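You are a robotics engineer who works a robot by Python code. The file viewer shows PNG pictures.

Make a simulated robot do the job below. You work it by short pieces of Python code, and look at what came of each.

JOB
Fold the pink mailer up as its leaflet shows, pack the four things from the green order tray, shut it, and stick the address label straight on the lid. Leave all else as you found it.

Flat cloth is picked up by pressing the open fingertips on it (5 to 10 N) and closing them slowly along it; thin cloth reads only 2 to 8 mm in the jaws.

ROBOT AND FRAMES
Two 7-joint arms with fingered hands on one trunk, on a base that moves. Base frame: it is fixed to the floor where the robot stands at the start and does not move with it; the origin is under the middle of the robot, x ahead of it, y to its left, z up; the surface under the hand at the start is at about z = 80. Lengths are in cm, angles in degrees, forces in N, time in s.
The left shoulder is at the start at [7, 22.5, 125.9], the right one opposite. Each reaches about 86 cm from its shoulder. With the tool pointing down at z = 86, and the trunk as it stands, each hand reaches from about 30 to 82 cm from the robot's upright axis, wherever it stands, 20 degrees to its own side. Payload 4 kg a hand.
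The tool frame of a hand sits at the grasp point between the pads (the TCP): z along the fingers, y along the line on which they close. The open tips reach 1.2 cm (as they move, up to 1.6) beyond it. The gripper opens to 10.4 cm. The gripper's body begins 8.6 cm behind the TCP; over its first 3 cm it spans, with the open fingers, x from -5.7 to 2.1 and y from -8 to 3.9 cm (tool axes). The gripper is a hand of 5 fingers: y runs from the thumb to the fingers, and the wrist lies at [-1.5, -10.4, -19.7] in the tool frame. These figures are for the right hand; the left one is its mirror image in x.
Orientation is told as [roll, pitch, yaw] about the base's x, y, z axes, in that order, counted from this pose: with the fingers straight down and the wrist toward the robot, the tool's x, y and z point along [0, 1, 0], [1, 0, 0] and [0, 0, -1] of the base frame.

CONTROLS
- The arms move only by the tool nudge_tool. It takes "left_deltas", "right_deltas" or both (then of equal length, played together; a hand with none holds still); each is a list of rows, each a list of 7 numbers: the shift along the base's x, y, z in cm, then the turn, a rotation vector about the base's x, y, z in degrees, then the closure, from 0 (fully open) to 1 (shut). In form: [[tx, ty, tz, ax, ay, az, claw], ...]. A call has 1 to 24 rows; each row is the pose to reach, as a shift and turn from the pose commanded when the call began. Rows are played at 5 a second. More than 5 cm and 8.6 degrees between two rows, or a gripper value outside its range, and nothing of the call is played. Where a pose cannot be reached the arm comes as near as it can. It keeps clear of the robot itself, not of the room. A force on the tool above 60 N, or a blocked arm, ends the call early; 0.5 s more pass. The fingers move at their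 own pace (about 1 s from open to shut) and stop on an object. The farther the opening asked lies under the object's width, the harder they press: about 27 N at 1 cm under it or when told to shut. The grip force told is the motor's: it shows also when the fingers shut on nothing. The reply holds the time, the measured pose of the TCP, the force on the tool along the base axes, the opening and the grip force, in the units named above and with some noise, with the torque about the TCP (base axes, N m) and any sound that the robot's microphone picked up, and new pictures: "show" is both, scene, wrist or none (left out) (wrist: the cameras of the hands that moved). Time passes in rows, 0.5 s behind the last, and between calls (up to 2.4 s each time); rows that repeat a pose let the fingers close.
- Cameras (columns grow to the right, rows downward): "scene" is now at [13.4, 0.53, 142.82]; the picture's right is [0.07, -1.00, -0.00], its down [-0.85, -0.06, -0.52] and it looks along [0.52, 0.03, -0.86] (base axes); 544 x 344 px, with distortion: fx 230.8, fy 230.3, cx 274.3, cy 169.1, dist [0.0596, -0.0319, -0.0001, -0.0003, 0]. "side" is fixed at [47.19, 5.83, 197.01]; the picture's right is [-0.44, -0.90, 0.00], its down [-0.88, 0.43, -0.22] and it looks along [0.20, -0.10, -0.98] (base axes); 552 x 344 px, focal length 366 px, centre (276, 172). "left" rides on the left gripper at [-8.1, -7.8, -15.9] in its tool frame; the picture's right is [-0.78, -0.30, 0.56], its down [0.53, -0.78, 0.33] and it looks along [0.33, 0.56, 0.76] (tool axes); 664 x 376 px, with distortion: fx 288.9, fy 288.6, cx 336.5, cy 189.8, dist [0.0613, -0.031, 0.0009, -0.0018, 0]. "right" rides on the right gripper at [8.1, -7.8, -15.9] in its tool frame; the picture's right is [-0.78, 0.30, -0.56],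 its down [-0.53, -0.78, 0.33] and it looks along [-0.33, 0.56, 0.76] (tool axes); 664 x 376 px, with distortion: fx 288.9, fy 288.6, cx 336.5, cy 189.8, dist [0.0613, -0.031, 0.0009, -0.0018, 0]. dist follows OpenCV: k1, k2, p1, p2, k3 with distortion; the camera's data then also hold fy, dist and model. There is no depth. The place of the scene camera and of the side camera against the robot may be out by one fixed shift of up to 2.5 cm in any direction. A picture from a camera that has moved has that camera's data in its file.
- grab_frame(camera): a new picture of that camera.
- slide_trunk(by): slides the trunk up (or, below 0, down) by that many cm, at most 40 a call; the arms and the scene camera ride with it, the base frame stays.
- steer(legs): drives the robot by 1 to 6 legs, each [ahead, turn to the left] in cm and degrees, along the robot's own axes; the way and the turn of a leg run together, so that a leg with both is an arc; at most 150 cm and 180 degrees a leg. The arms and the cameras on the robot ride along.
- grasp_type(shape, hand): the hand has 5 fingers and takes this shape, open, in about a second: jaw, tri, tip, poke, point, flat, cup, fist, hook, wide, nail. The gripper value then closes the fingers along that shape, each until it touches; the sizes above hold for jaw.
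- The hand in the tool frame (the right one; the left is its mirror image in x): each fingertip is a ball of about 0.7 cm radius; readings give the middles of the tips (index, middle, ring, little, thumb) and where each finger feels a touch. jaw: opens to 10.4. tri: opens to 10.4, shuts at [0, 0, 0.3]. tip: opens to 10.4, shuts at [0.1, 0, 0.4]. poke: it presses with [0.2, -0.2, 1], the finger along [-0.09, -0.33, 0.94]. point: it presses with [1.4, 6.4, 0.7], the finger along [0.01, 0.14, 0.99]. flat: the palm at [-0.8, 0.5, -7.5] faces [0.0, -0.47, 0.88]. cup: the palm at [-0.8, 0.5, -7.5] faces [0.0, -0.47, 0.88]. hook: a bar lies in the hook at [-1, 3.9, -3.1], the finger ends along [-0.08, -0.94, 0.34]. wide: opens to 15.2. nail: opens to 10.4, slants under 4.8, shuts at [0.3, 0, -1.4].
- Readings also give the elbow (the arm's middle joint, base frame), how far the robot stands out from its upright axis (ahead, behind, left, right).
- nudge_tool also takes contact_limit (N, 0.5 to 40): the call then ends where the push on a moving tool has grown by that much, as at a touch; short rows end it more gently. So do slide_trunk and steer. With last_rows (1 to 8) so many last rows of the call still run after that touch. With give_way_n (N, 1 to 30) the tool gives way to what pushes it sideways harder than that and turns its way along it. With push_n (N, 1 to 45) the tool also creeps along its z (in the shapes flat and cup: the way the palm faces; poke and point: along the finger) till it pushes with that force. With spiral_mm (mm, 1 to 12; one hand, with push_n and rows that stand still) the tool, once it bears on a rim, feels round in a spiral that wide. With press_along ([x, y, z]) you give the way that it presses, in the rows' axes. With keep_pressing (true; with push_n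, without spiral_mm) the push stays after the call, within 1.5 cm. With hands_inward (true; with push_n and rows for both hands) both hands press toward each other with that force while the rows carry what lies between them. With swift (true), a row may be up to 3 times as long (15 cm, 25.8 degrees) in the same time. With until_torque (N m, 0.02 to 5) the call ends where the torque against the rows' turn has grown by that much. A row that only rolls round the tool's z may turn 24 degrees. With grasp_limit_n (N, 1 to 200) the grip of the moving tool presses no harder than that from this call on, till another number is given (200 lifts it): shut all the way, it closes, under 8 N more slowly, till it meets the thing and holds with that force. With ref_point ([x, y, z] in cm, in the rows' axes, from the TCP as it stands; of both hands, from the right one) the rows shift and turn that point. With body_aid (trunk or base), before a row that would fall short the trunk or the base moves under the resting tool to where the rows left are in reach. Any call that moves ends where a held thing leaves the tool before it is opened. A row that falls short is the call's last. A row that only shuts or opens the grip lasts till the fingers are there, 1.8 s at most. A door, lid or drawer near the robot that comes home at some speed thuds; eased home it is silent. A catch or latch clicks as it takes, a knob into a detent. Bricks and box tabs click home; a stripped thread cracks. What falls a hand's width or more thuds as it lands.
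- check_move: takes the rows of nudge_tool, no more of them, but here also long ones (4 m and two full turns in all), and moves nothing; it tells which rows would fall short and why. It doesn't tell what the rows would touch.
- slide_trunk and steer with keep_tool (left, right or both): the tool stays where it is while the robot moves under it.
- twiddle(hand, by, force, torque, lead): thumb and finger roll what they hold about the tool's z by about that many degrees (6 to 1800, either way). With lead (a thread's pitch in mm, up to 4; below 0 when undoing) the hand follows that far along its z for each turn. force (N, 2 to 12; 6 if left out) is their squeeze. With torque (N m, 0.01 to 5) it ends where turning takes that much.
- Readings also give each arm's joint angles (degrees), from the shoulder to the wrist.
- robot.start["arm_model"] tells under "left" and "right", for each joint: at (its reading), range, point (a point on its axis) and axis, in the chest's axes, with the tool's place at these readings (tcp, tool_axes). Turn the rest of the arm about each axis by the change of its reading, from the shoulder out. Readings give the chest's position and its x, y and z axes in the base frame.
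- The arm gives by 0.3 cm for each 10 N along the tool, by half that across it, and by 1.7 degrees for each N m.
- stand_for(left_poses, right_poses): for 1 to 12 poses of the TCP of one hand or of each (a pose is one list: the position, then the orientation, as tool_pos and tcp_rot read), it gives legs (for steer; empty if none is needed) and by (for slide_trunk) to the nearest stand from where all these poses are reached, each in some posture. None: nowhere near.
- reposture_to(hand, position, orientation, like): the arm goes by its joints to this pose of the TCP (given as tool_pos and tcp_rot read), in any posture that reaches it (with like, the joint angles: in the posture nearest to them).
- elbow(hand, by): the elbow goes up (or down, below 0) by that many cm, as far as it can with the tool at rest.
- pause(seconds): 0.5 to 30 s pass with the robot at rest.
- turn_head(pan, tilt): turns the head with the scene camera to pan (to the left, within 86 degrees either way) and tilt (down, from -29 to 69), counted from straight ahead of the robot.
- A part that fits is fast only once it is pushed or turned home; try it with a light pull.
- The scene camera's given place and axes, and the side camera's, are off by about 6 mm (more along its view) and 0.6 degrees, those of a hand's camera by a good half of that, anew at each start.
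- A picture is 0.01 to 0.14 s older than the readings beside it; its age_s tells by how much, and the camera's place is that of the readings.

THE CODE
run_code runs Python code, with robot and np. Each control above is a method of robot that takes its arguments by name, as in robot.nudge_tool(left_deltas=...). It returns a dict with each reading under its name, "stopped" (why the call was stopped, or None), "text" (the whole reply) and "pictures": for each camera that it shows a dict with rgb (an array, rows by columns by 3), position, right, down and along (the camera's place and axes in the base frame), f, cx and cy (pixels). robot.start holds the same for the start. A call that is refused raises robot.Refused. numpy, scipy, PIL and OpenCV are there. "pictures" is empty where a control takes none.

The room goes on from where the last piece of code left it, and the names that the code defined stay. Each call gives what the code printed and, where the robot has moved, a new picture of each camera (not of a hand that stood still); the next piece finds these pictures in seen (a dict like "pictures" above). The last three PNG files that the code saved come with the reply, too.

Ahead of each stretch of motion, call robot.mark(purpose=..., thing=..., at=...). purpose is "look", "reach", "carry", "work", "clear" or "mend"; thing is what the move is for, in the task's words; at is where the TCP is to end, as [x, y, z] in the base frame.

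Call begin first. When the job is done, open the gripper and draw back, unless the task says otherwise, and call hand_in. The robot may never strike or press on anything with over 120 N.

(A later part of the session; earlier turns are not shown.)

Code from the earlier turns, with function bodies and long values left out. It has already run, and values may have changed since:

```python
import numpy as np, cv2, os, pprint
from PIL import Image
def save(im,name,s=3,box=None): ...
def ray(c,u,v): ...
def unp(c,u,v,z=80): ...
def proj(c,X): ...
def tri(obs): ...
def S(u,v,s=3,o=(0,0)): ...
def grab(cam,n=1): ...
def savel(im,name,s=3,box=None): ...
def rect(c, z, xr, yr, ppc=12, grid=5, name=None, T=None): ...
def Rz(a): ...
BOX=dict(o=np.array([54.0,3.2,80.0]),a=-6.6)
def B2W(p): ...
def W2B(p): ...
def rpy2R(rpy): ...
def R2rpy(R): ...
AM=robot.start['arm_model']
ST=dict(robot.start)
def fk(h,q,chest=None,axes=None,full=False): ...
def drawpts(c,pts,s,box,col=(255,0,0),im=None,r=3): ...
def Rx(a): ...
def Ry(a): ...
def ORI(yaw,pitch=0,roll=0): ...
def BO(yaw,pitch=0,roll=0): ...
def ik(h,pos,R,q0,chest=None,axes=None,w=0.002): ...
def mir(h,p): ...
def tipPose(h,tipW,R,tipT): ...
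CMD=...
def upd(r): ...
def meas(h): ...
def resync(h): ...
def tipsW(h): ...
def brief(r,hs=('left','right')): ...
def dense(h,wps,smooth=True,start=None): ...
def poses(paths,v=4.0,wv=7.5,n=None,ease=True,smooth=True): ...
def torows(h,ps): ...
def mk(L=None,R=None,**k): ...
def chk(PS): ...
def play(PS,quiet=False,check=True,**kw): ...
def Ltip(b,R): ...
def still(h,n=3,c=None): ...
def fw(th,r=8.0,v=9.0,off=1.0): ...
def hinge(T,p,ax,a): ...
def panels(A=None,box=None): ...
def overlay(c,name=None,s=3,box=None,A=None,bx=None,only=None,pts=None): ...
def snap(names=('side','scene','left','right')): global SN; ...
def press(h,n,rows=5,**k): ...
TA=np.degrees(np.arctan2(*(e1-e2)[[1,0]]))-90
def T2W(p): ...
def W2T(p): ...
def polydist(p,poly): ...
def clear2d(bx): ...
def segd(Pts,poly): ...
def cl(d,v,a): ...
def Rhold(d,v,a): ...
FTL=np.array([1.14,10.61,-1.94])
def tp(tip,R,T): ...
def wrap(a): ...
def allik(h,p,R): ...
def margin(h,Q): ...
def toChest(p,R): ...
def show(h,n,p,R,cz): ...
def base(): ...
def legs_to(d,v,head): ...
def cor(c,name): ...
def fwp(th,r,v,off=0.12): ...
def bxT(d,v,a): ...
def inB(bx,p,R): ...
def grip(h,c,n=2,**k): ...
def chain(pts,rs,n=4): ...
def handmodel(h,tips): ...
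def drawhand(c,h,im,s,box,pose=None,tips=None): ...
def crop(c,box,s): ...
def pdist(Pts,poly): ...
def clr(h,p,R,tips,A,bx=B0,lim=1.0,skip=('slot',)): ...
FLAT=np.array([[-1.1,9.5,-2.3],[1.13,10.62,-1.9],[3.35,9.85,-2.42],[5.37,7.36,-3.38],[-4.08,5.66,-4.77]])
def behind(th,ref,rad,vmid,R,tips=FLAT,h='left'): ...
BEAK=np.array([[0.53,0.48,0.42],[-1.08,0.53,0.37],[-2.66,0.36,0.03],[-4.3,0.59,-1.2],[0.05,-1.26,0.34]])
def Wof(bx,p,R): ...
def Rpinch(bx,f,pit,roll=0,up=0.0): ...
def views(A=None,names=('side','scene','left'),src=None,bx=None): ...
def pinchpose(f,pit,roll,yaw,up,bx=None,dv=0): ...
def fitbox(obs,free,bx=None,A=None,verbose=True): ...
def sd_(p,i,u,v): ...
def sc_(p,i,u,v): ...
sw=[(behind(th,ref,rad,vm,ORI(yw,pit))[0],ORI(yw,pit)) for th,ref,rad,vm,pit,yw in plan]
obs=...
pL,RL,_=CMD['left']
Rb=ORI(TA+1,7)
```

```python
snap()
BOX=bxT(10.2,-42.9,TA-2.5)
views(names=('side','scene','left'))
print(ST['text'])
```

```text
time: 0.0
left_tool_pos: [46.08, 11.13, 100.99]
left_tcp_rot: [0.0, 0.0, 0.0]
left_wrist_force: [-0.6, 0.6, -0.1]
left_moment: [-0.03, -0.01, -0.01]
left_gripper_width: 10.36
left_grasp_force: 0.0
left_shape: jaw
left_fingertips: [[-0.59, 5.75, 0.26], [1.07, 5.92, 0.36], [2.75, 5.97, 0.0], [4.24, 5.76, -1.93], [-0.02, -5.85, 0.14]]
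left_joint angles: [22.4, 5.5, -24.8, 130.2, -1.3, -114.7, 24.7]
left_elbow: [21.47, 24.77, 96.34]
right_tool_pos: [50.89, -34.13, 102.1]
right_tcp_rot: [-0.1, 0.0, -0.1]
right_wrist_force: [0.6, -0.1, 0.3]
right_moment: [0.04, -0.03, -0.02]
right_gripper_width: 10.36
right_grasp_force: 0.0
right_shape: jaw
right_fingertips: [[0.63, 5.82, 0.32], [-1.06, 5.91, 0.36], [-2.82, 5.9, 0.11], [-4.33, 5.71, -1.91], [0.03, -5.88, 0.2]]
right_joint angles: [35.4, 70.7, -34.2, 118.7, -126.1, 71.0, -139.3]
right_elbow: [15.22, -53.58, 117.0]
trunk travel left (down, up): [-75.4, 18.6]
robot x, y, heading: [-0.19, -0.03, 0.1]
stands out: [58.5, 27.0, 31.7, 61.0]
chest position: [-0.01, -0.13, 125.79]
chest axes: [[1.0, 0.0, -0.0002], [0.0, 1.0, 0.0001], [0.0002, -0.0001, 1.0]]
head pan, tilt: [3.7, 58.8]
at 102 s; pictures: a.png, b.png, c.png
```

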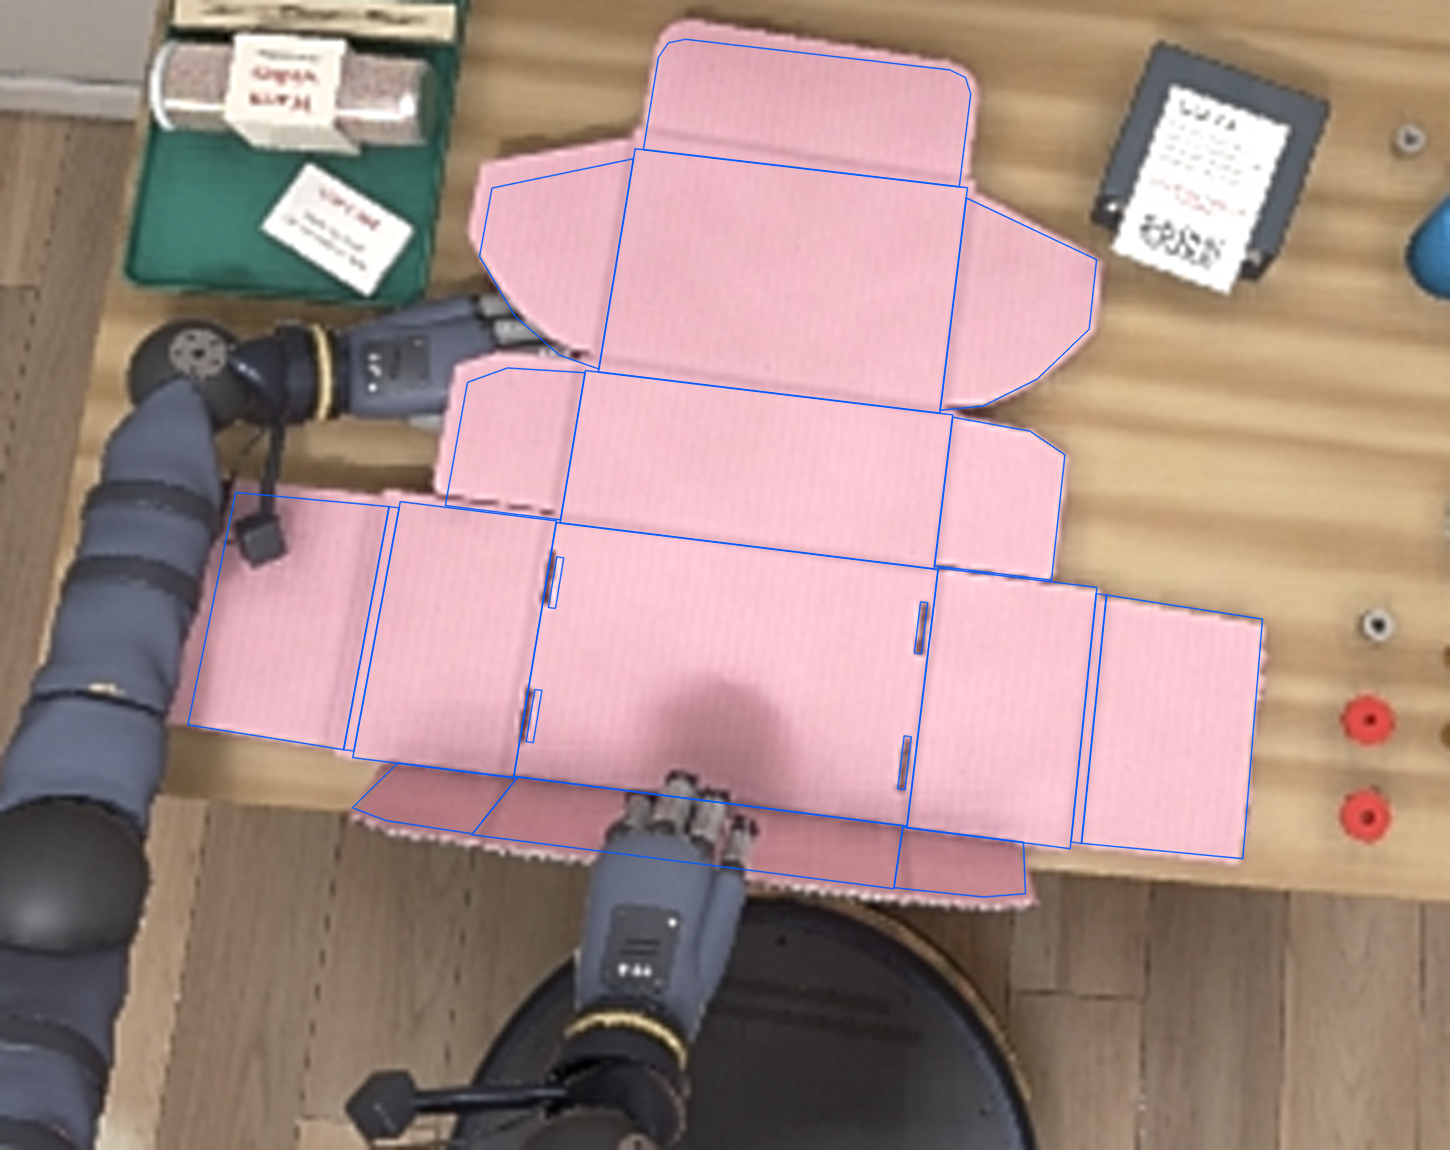

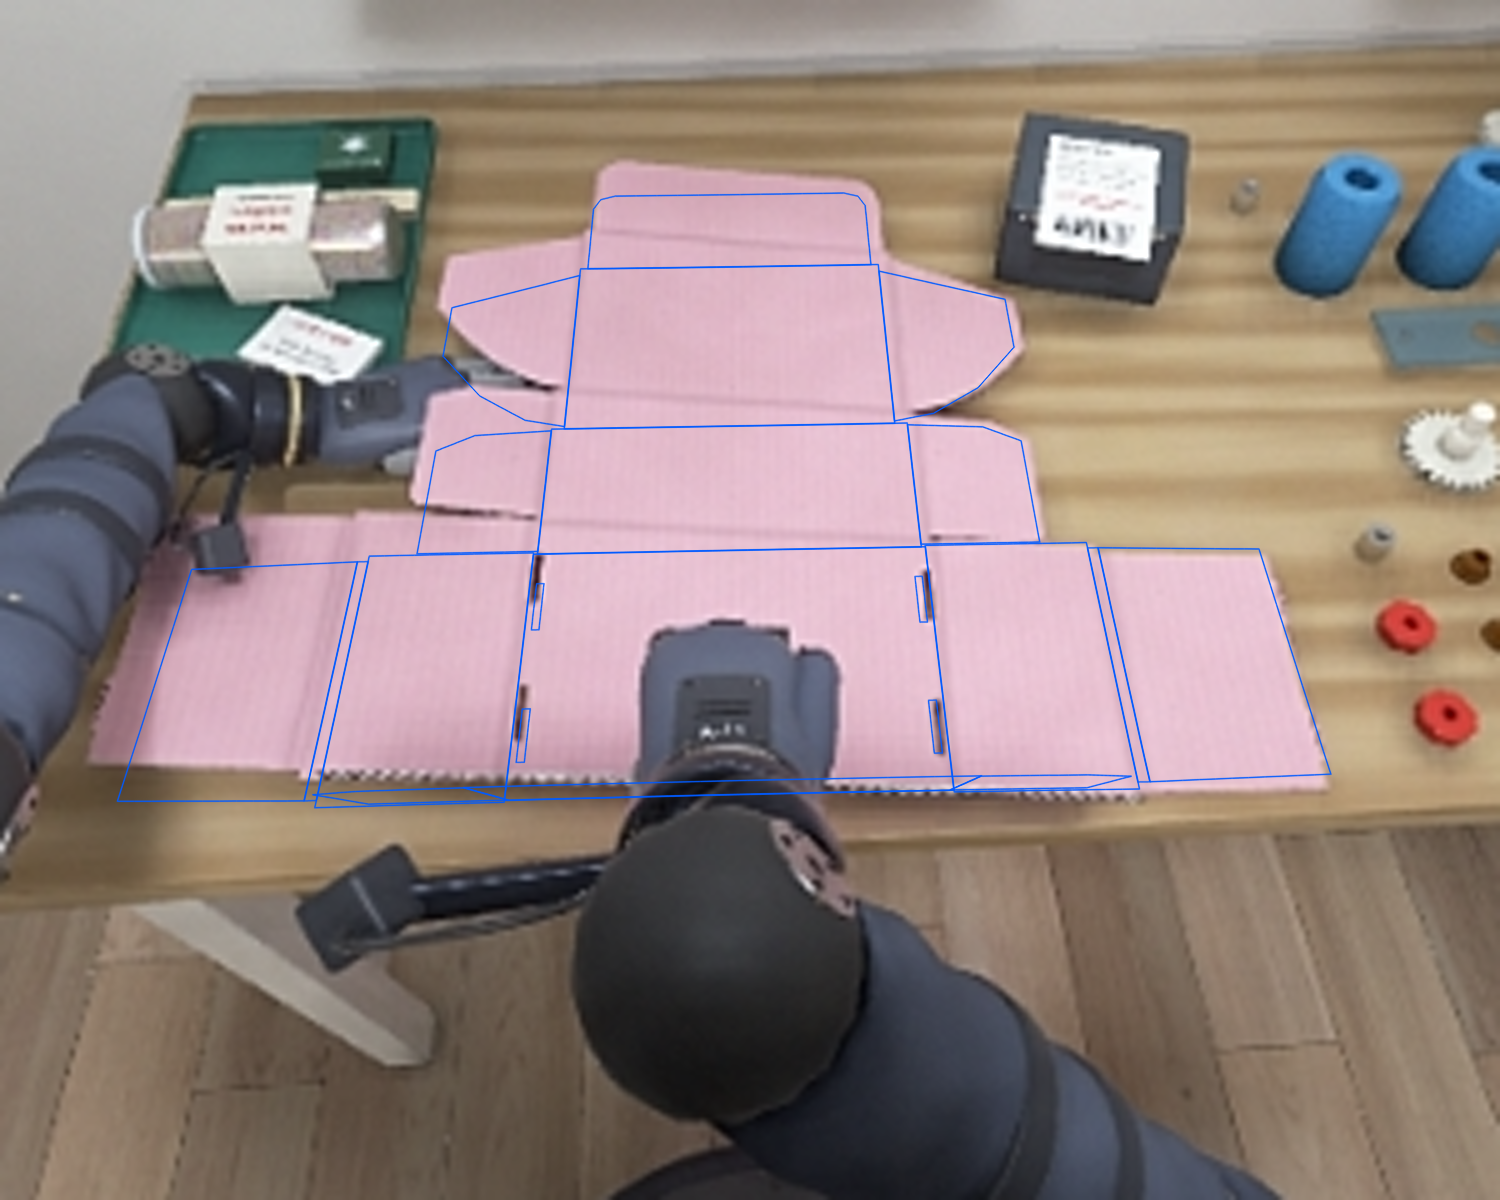

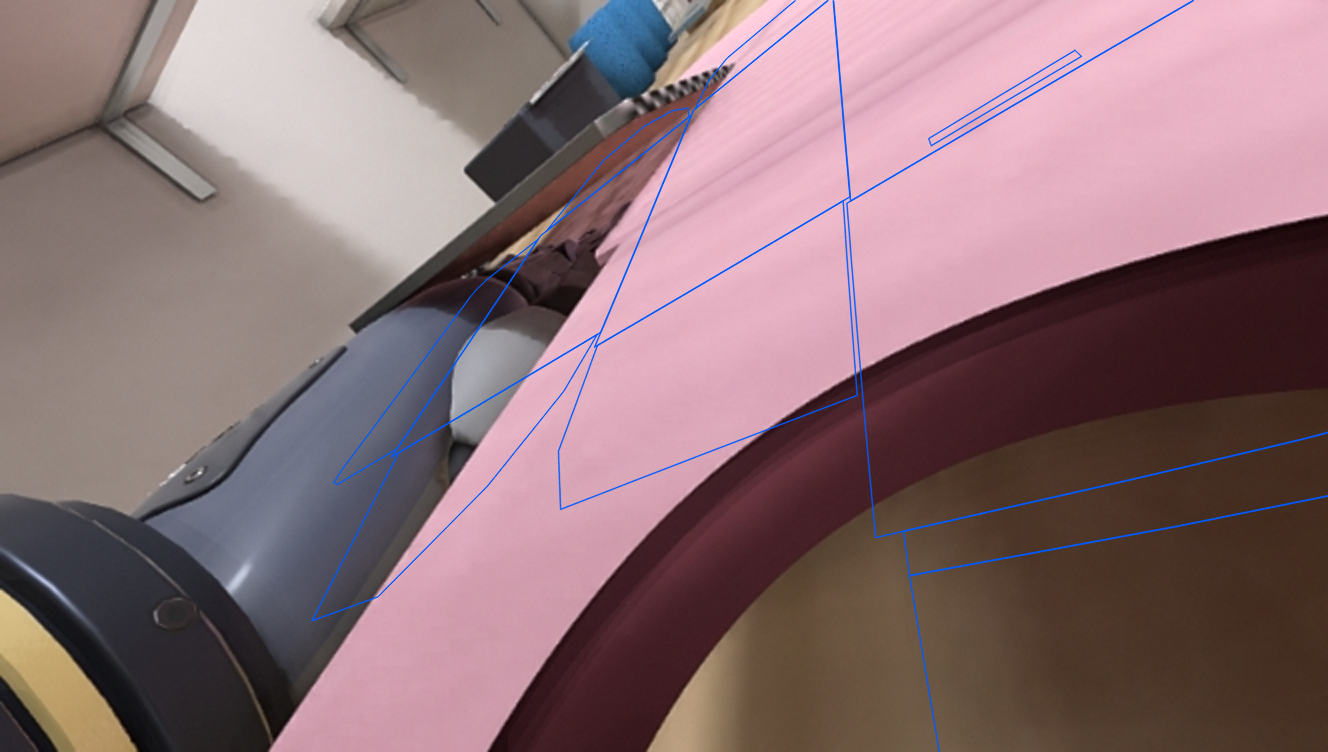

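```python
resync('right');print(CMD['right'][2],W2B(CMD['right'][0]),W2B(CMD['left'][0]),R2rpy(Rz(-BOX['a'])@CMD['left'][1]))
print(np.array(AM['right']['range']))
BEAKR=np.array(BEAK)
for u in(-4.5,-3.5,-2.5):
  for pit in(0,4,8):
    print(u,pit,clr('right',np.array([u,-1,1.15]),ORI(0,pit),BEAKR,dict(front=73,back=135,lid=-40),lim=3,skip=('slot','floor')))
wp=[(B2W([-6,-.5,13.2]),BO(0,6),.7),(B2W([-3.5,-1,9]),BO(0,5),1),(B2W([-3.3,-1,1.6]),BO(0,4),1)]
PS=mk(R=wp,v=3.5);chk(PS)
for p,R,c in PS['right']:
    tips=np.array(ST['right_fingertips']) if c<.8 else BEAKR
    print(W2B(p).round(1),round(c,2),clr('right',W2B(p),Rz(-BOX['a'])@R,tips,dict(front=73),bx=dict(o=np.array([0,0,1.]),a=0),lim=2,skip=('slot','floor')))
```

```text
0.6 [-11.36   1.07  12.86] [16.49 16.04 -4.  ] [  0.  -25.  -74.7]
[[ -66.  170.]
 [ -23.  147.]
 [-147.  147.]
 [   2.  144.]
 [-164.  164.]
 [-115.  115.]
 [-172.  172.]]
-4.5 0 {'front': (0.8, 'wrist'), 'back': (1.0, 'middle'), 'lid': (1.0, 'middle'), 'table': (-0.1, 'index')}
-4.5 4 {'front': (0.2, 'wrist'), 'back': (1.3, 'middle'), 'lid': (1.3, 'middle'), 'table': (-0.2, 'thumb')}
-4.5 8 {'front': (-0.1, 'wrist'), 'back': (1.7, 'middle'), 'lid': (1.7, 'middle'), 'table': (-0.3, 'thumb')}
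-3.5 0 {'front': (1.1, 'wrist'), 'back': (0.1, 'middle'), 'lid': (0.0, 'middle'), 'table': (-0.1, 'index')}
-3.5 4 {'front': (0.4, 'wrist'), 'back': (0.3, 'middle'), 'lid': (0.3, 'middle'), 'table': (-0.2, 'thumb')}
-3.5 8 {'front': (-0.2, 'wrist'), 'back': (0.7, 'middle'), 'lid': (0.7, 'middle'), 'table': (-0.3, 'thumb')}
-2.5 0 {'front': (1.6, 'wrist'), 'back': (-0.7, 'middle'), 'lid': (-1.0, 'middle'), 'table': (-0.1, 'index')}
-2.5 4 {'front': (0.8, 'wrist'), 'back': (-0.6, 'middle'), 'lid': (-0.6, 'middle'), 'table': (-0.2, 'thumb')}
-2.5 8 {'front': (0.0, 'wrist'), 'back': (-0.3, 'middle'), 'lid': (-0.3, 'middle'), 'table': (-0.3, 'thumb')}
7 rows: every row is in reach
[-9.5  0.5 13.1] 0.63 {'front': (1.3, 'thumb')}
[-6.5 -0.4 13.2] 0.69 {'front': (1.9, 'thumb')}
[-4.2 -0.9 11.4] 0.87 {}
[-3.5 -1.   8.3] 1.0 {}
[-3.3 -1.   5.1] 1.0 {}
[-3.3 -1.   2.7] 1.0 {'front': (1.1, 'wrist'), 'table': (0.5, 'thumb')}
[-3.3 -1.   1.6] 1.0 {'front': (0.1, 'wrist'), 'table': (-0.6, 'thumb')}
at 102 s; pictures: scene, side
```

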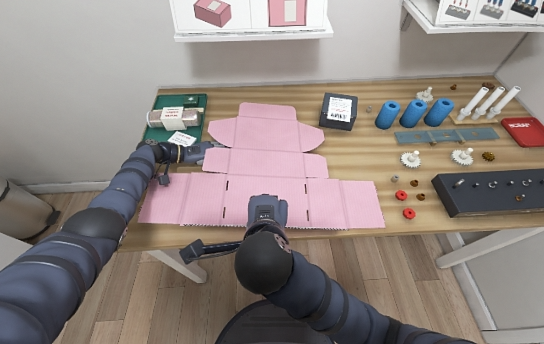

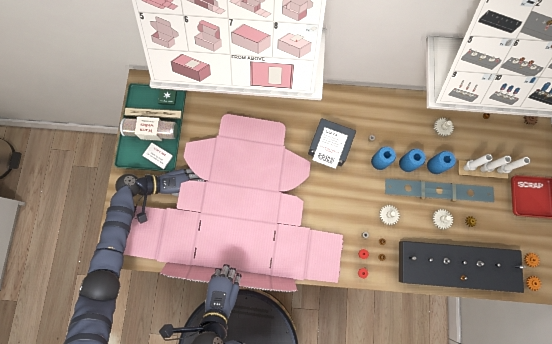

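```python
wp=[(B2W([-6,-.5,13.2]),BO(0,5),.7),(B2W([-3.8,-1,9]),BO(0,4),1),(B2W([-3.9,-1,3.2]),BO(0,3),1),(B2W([-3.9,-1,1.0]),BO(0,3),1)]
robot.mark(purpose='work',thing='pink mailer: hold its floor down',at=[float(x) for x in wp[-1][0]])
PS=mk(R=wp,v=3.0);r=play(PS)
snap();views(A=dict(back=15),names=('side','scene','left'))
brief(r)
```

```text
8 rows: every row is in reach
 > left_touch: [-, [0.8, 7.91, -5.86], -, -, -]
 > right_touch: [[0.72, -0.18, 0.63], [-0.68, -0.16, 1.0], -, -, -]
 > right joints allow a turn about the tool's z of: [30.0, -260.0]
right pos [52.19, 16.6, 81.74] B [-3.8 -0.9  1.6] rot [0.2, -3.8, -33.0] F [1.0, -0.3, 9.1] w 0.86 g 26.5 q [7, 6, -51, 112, -22, -84, 48]
 > left_touch: [-, [0.8, 7.91, -5.86], -, -, -]
 > right_touch: [[0.72, -0.18, 0.63], [-0.68, -0.16, 1.0], -, -, -]
 > right joints allow a turn about the tool's z of: [30.0, -260.0]
left pos [78.35, 19.97, 76.12] B [16.3 16.1 -4. ] rot [0.1, -25.1, -107.9] F [0.7, 0.5, -1.5] w 0.0 g 0.1 q [41, 18, -20, 31, 94, -72, -103]
right pos [52.19, 16.6, 81.74] B [-3.8 -0.9  1.6] rot [0.2, -3.8, -33.0] F [1.0, -0.3, 9.1] w 0.86 g 26.5 q [7, 6, -51, 112, -22, -84, 48]
at 104 s; pictures: scene, right, side, a.png, b.png, c.png
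```

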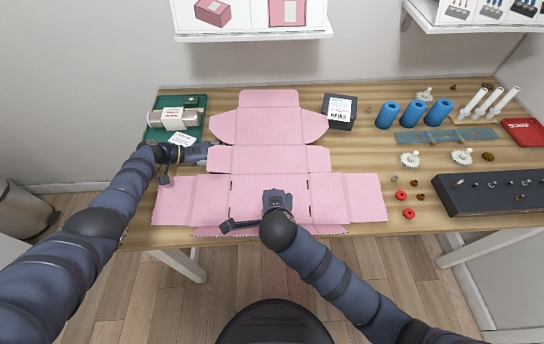

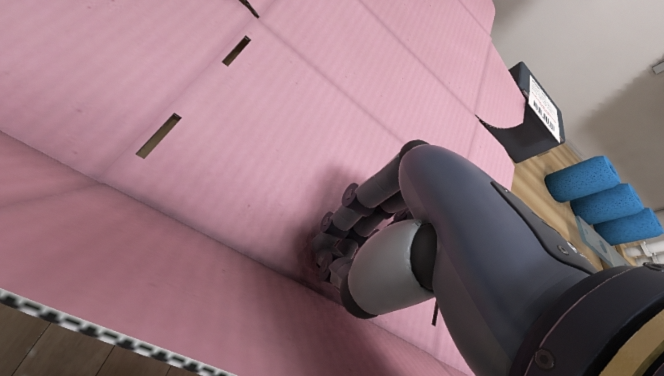

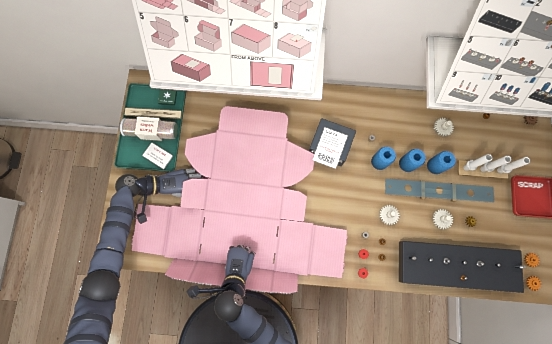

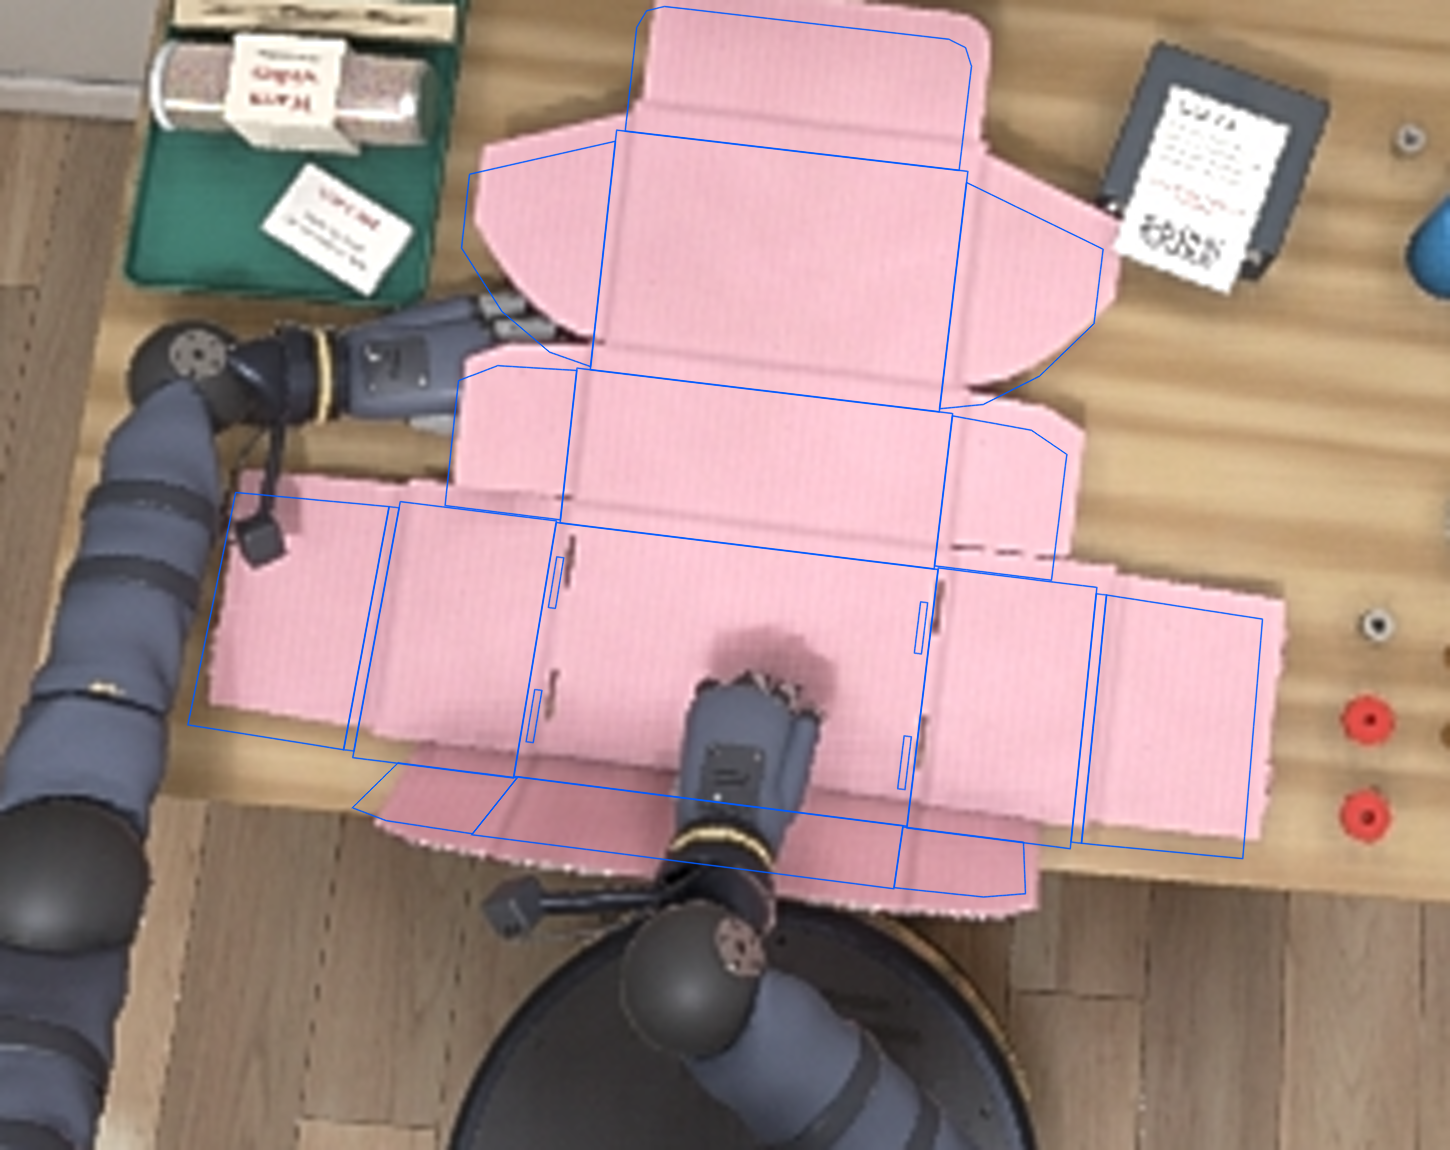

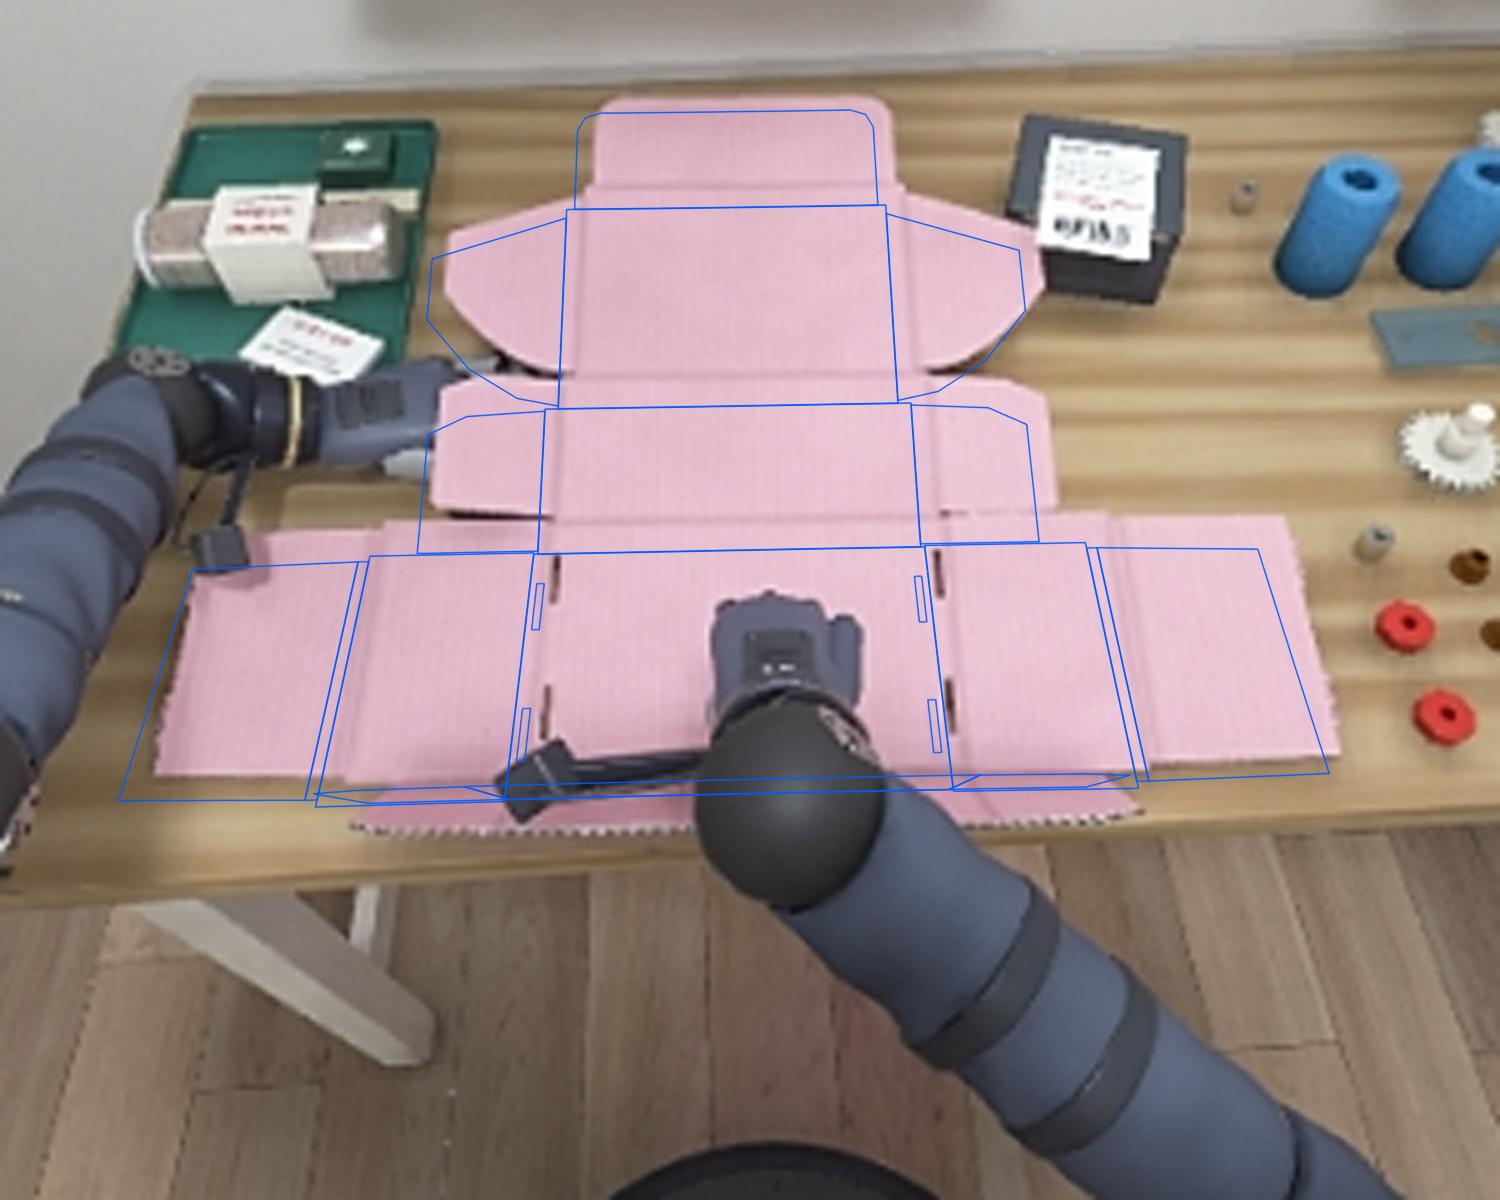

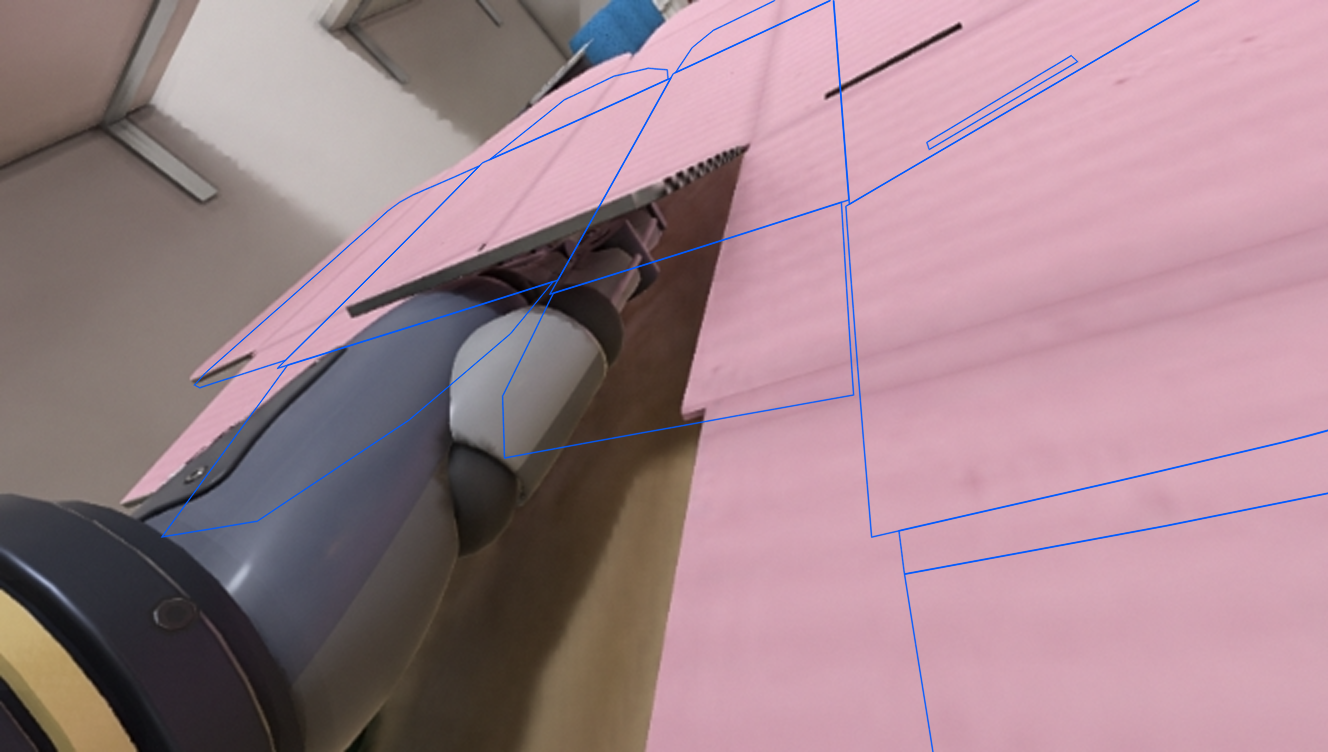

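```python
obs=[sd_('slotLb','c',570,561),sd_('slotLf','c',552,695),sd_('slotRb','c',938,606),sd_('slotRf','c',921,742),
sd_('iL',1,209,704),sd_('iL',2,241,470),sd_('iR',1,1259,838),sd_('iR',2,1286,602),
sc_('slotLb','c',556,578),sc_('slotLf','c',546,711),sc_('slotRb','c',939,573),sc_('slotRf','c',950,705),sc_('iL',1,155,775),sc_('iR',1,1340,755),sc_('iR',2,1285,516),
sd_('wL',4,484,146),sc_('wL',4,447,234),sc_('wR',3,1046,284),sd_('wR',3,1118,296),sc_('lid',1,562,376),sc_('lid',0,915,372),
sc_('eFL',2,350,826),sc_('eFR',2,1143,812),sd_('eFL',2,373,823),sd_('eFR',2,1038,910)]
obs=[o for o in obs if not(o[1]=='lid')]
b,a=fitbox(obs,['x','y','a','pit','roll','back','front'],A=dict(back=15))
b2,a2=fitbox(obs,['x','y','a','back','front'],A=dict(back=15))
Pn=panels(a,b);print(W2T(Pn['wR']).round(1))
SNs={k:grab(k,6) for k in('side','scene','right')}
Image.fromarray(crop(SNs['side'],(295,112,365,178),14)).save('a.png')
Image.fromarray(crop(SNs['scene'],(305,85,370,140),16)).save('b.png')
Image.fromarray(crop(SNs['right'],(470,40,600,180),7)).save('c.png')
```

```text
T [ 11.59 -44.     0.15] yaw-TA -2.7 {'roll': np.float64(-0.3), 'pit': np.float64(-8.0)} {'back': np.float64(7.2), 'front': np.float64(62.1)} res [0.3 0.3 0.1 0.2 0.5 0.7 0.1 0.2 0.2 0.2 0.2 0.1 0.2 0.4 0.7 0.3 0.1 0.3 0.4 0.2 0.1 0.3 0. ]
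T [ 11.62 -44.04   0.15] yaw-TA -2.7 {} {'back': np.float64(19.0), 'front': np.float64(52.9)} res [0.4 0.2 0.2 0.2 0.2 1.  0.1 0.4 0.4 0.1 0.4 0.2 0.5 0.3 1.3 0.4 0.2 0.3 0.6 0.5 0.4 0.2 0.3]
[[ 28.6 -56.    4.1]
 [ 29.1 -58.7   4.2]
 [ 31.1 -62.1   4.8]
 [ 34.5 -65.2   5.8]
 [ 39.  -65.4   7.1]
 [ 42.5 -56.6   7.8]]
at 104 s; pictures: a.png, b.png, c.png
```

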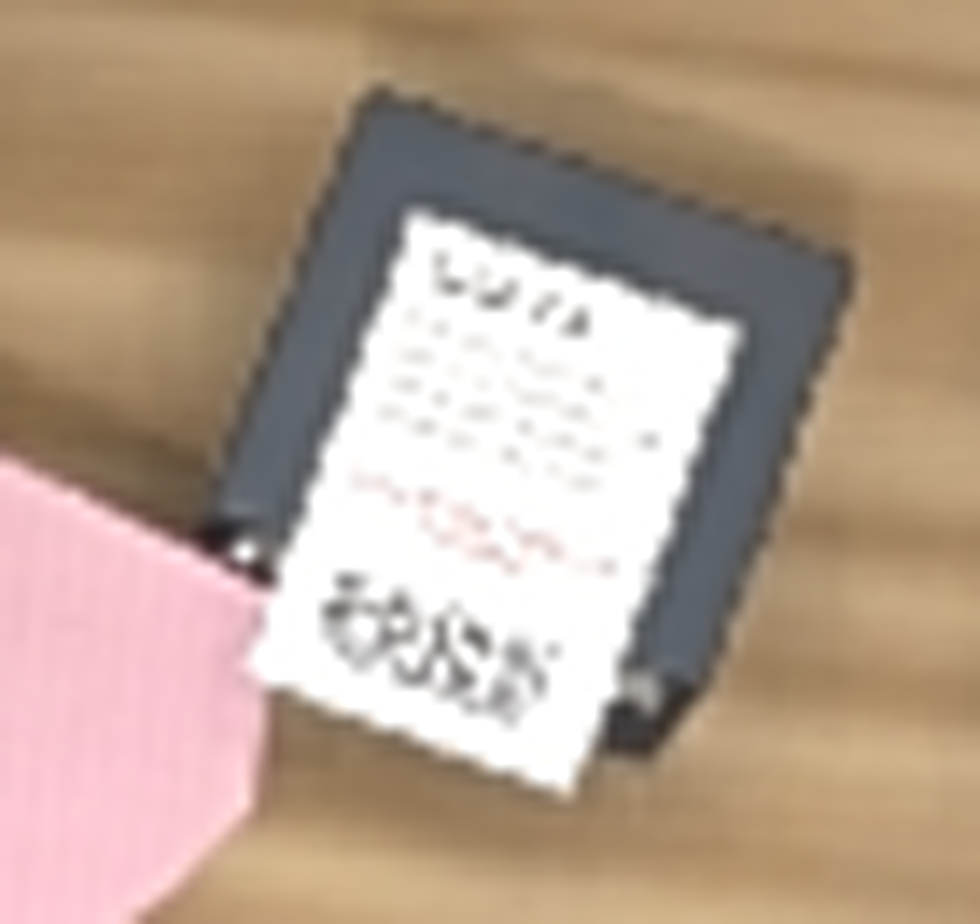

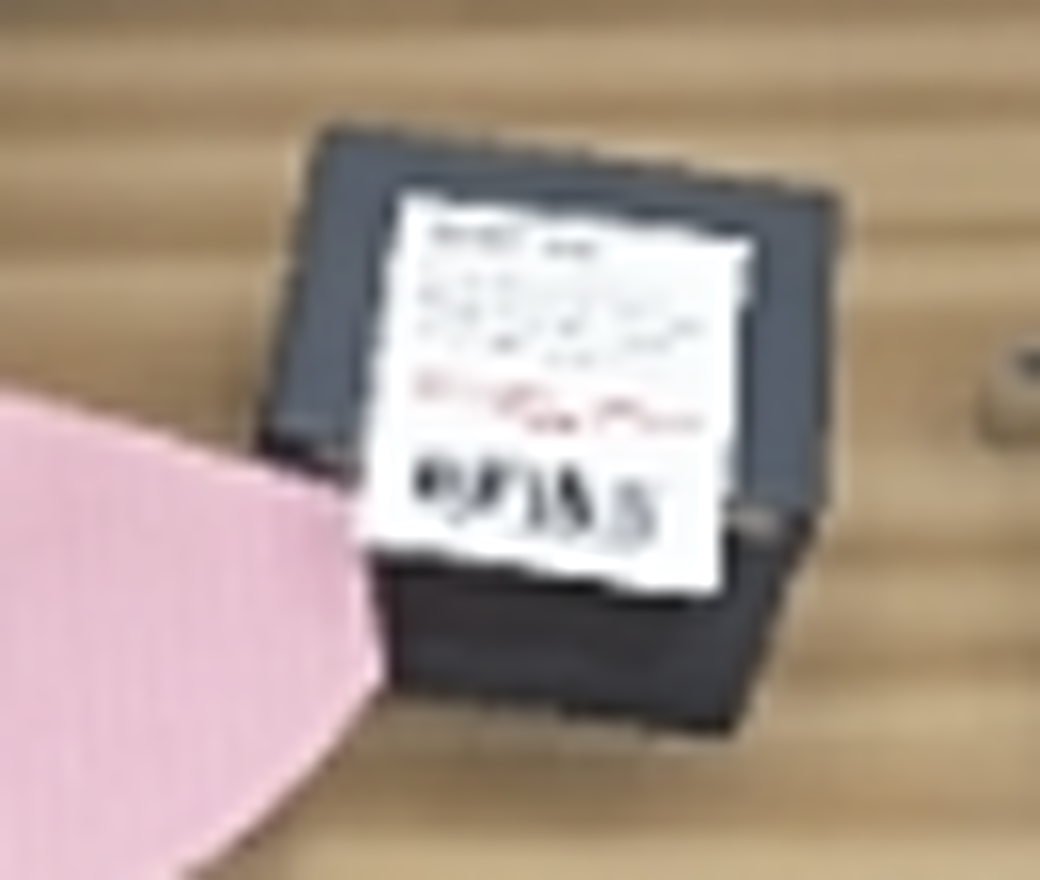

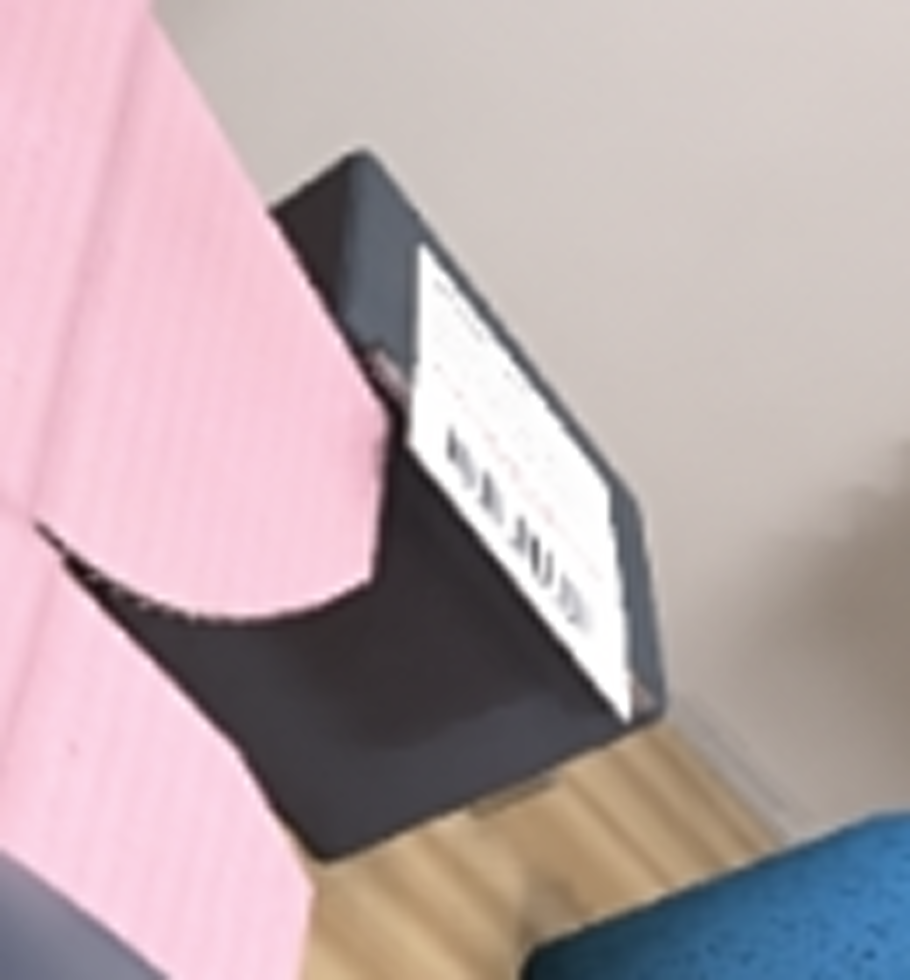

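```python
dl=Rz(TA)@np.array([-3.4,2.0,0])
robot.mark(purpose='mend',thing='pink mailer: draw its wing clear of the label',at=[float(x) for x in CMD['right'][0]+dl])
PS=mk(L=[(CMD['left'][0]+dl,CMD['left'][1],CMD['left'][2])],R=[(CMD['right'][0]+dl+[0,0,.2],CMD['right'][1],1)],v=1.0);r=play(PS)
snap()
BOX=bxT(11.6-3.1,-44+2,TA-2.7)
views(A=dict(back=17,front=55),names=('side','scene','right'))
```

```text
6 rows: every row is in reach
STOPPED: stopped in row 1 (right hand): the held thing left the tool; the commanded pose is now the measured one
 > left_touch: [-, [0.82, 7.79, -5.89], -, -, -]
 > left joints allow a turn about the tool's z of: [10.0, -210.0]
 > right joints allow a turn about the tool's z of: [30.0, -260.0]
 > stopped in row 1 (right hand): the held thing left the tool; the commanded pose is now the measured one
left pos [78.37, 19.86, 76.1] B [16.4 16.  -4.1] rot [0.0, -25.1, -107.9] F [1.1, -0.2, -0.7] w 0.0 g 0.0 q [41, 18, -20, 31, 94, -73, -103]
right pos [52.08, 16.61, 81.87] B [-3.9 -1.   1.7] rot [0.3, -3.8, -33.0] F [-0.9, 0.5, 4.9] w 0.0 g 27.2 q [7, 6, -51, 112, -22, -85, 48]
at 105 s; pictures: scene, right, side, a.png, b.png, c.png
```

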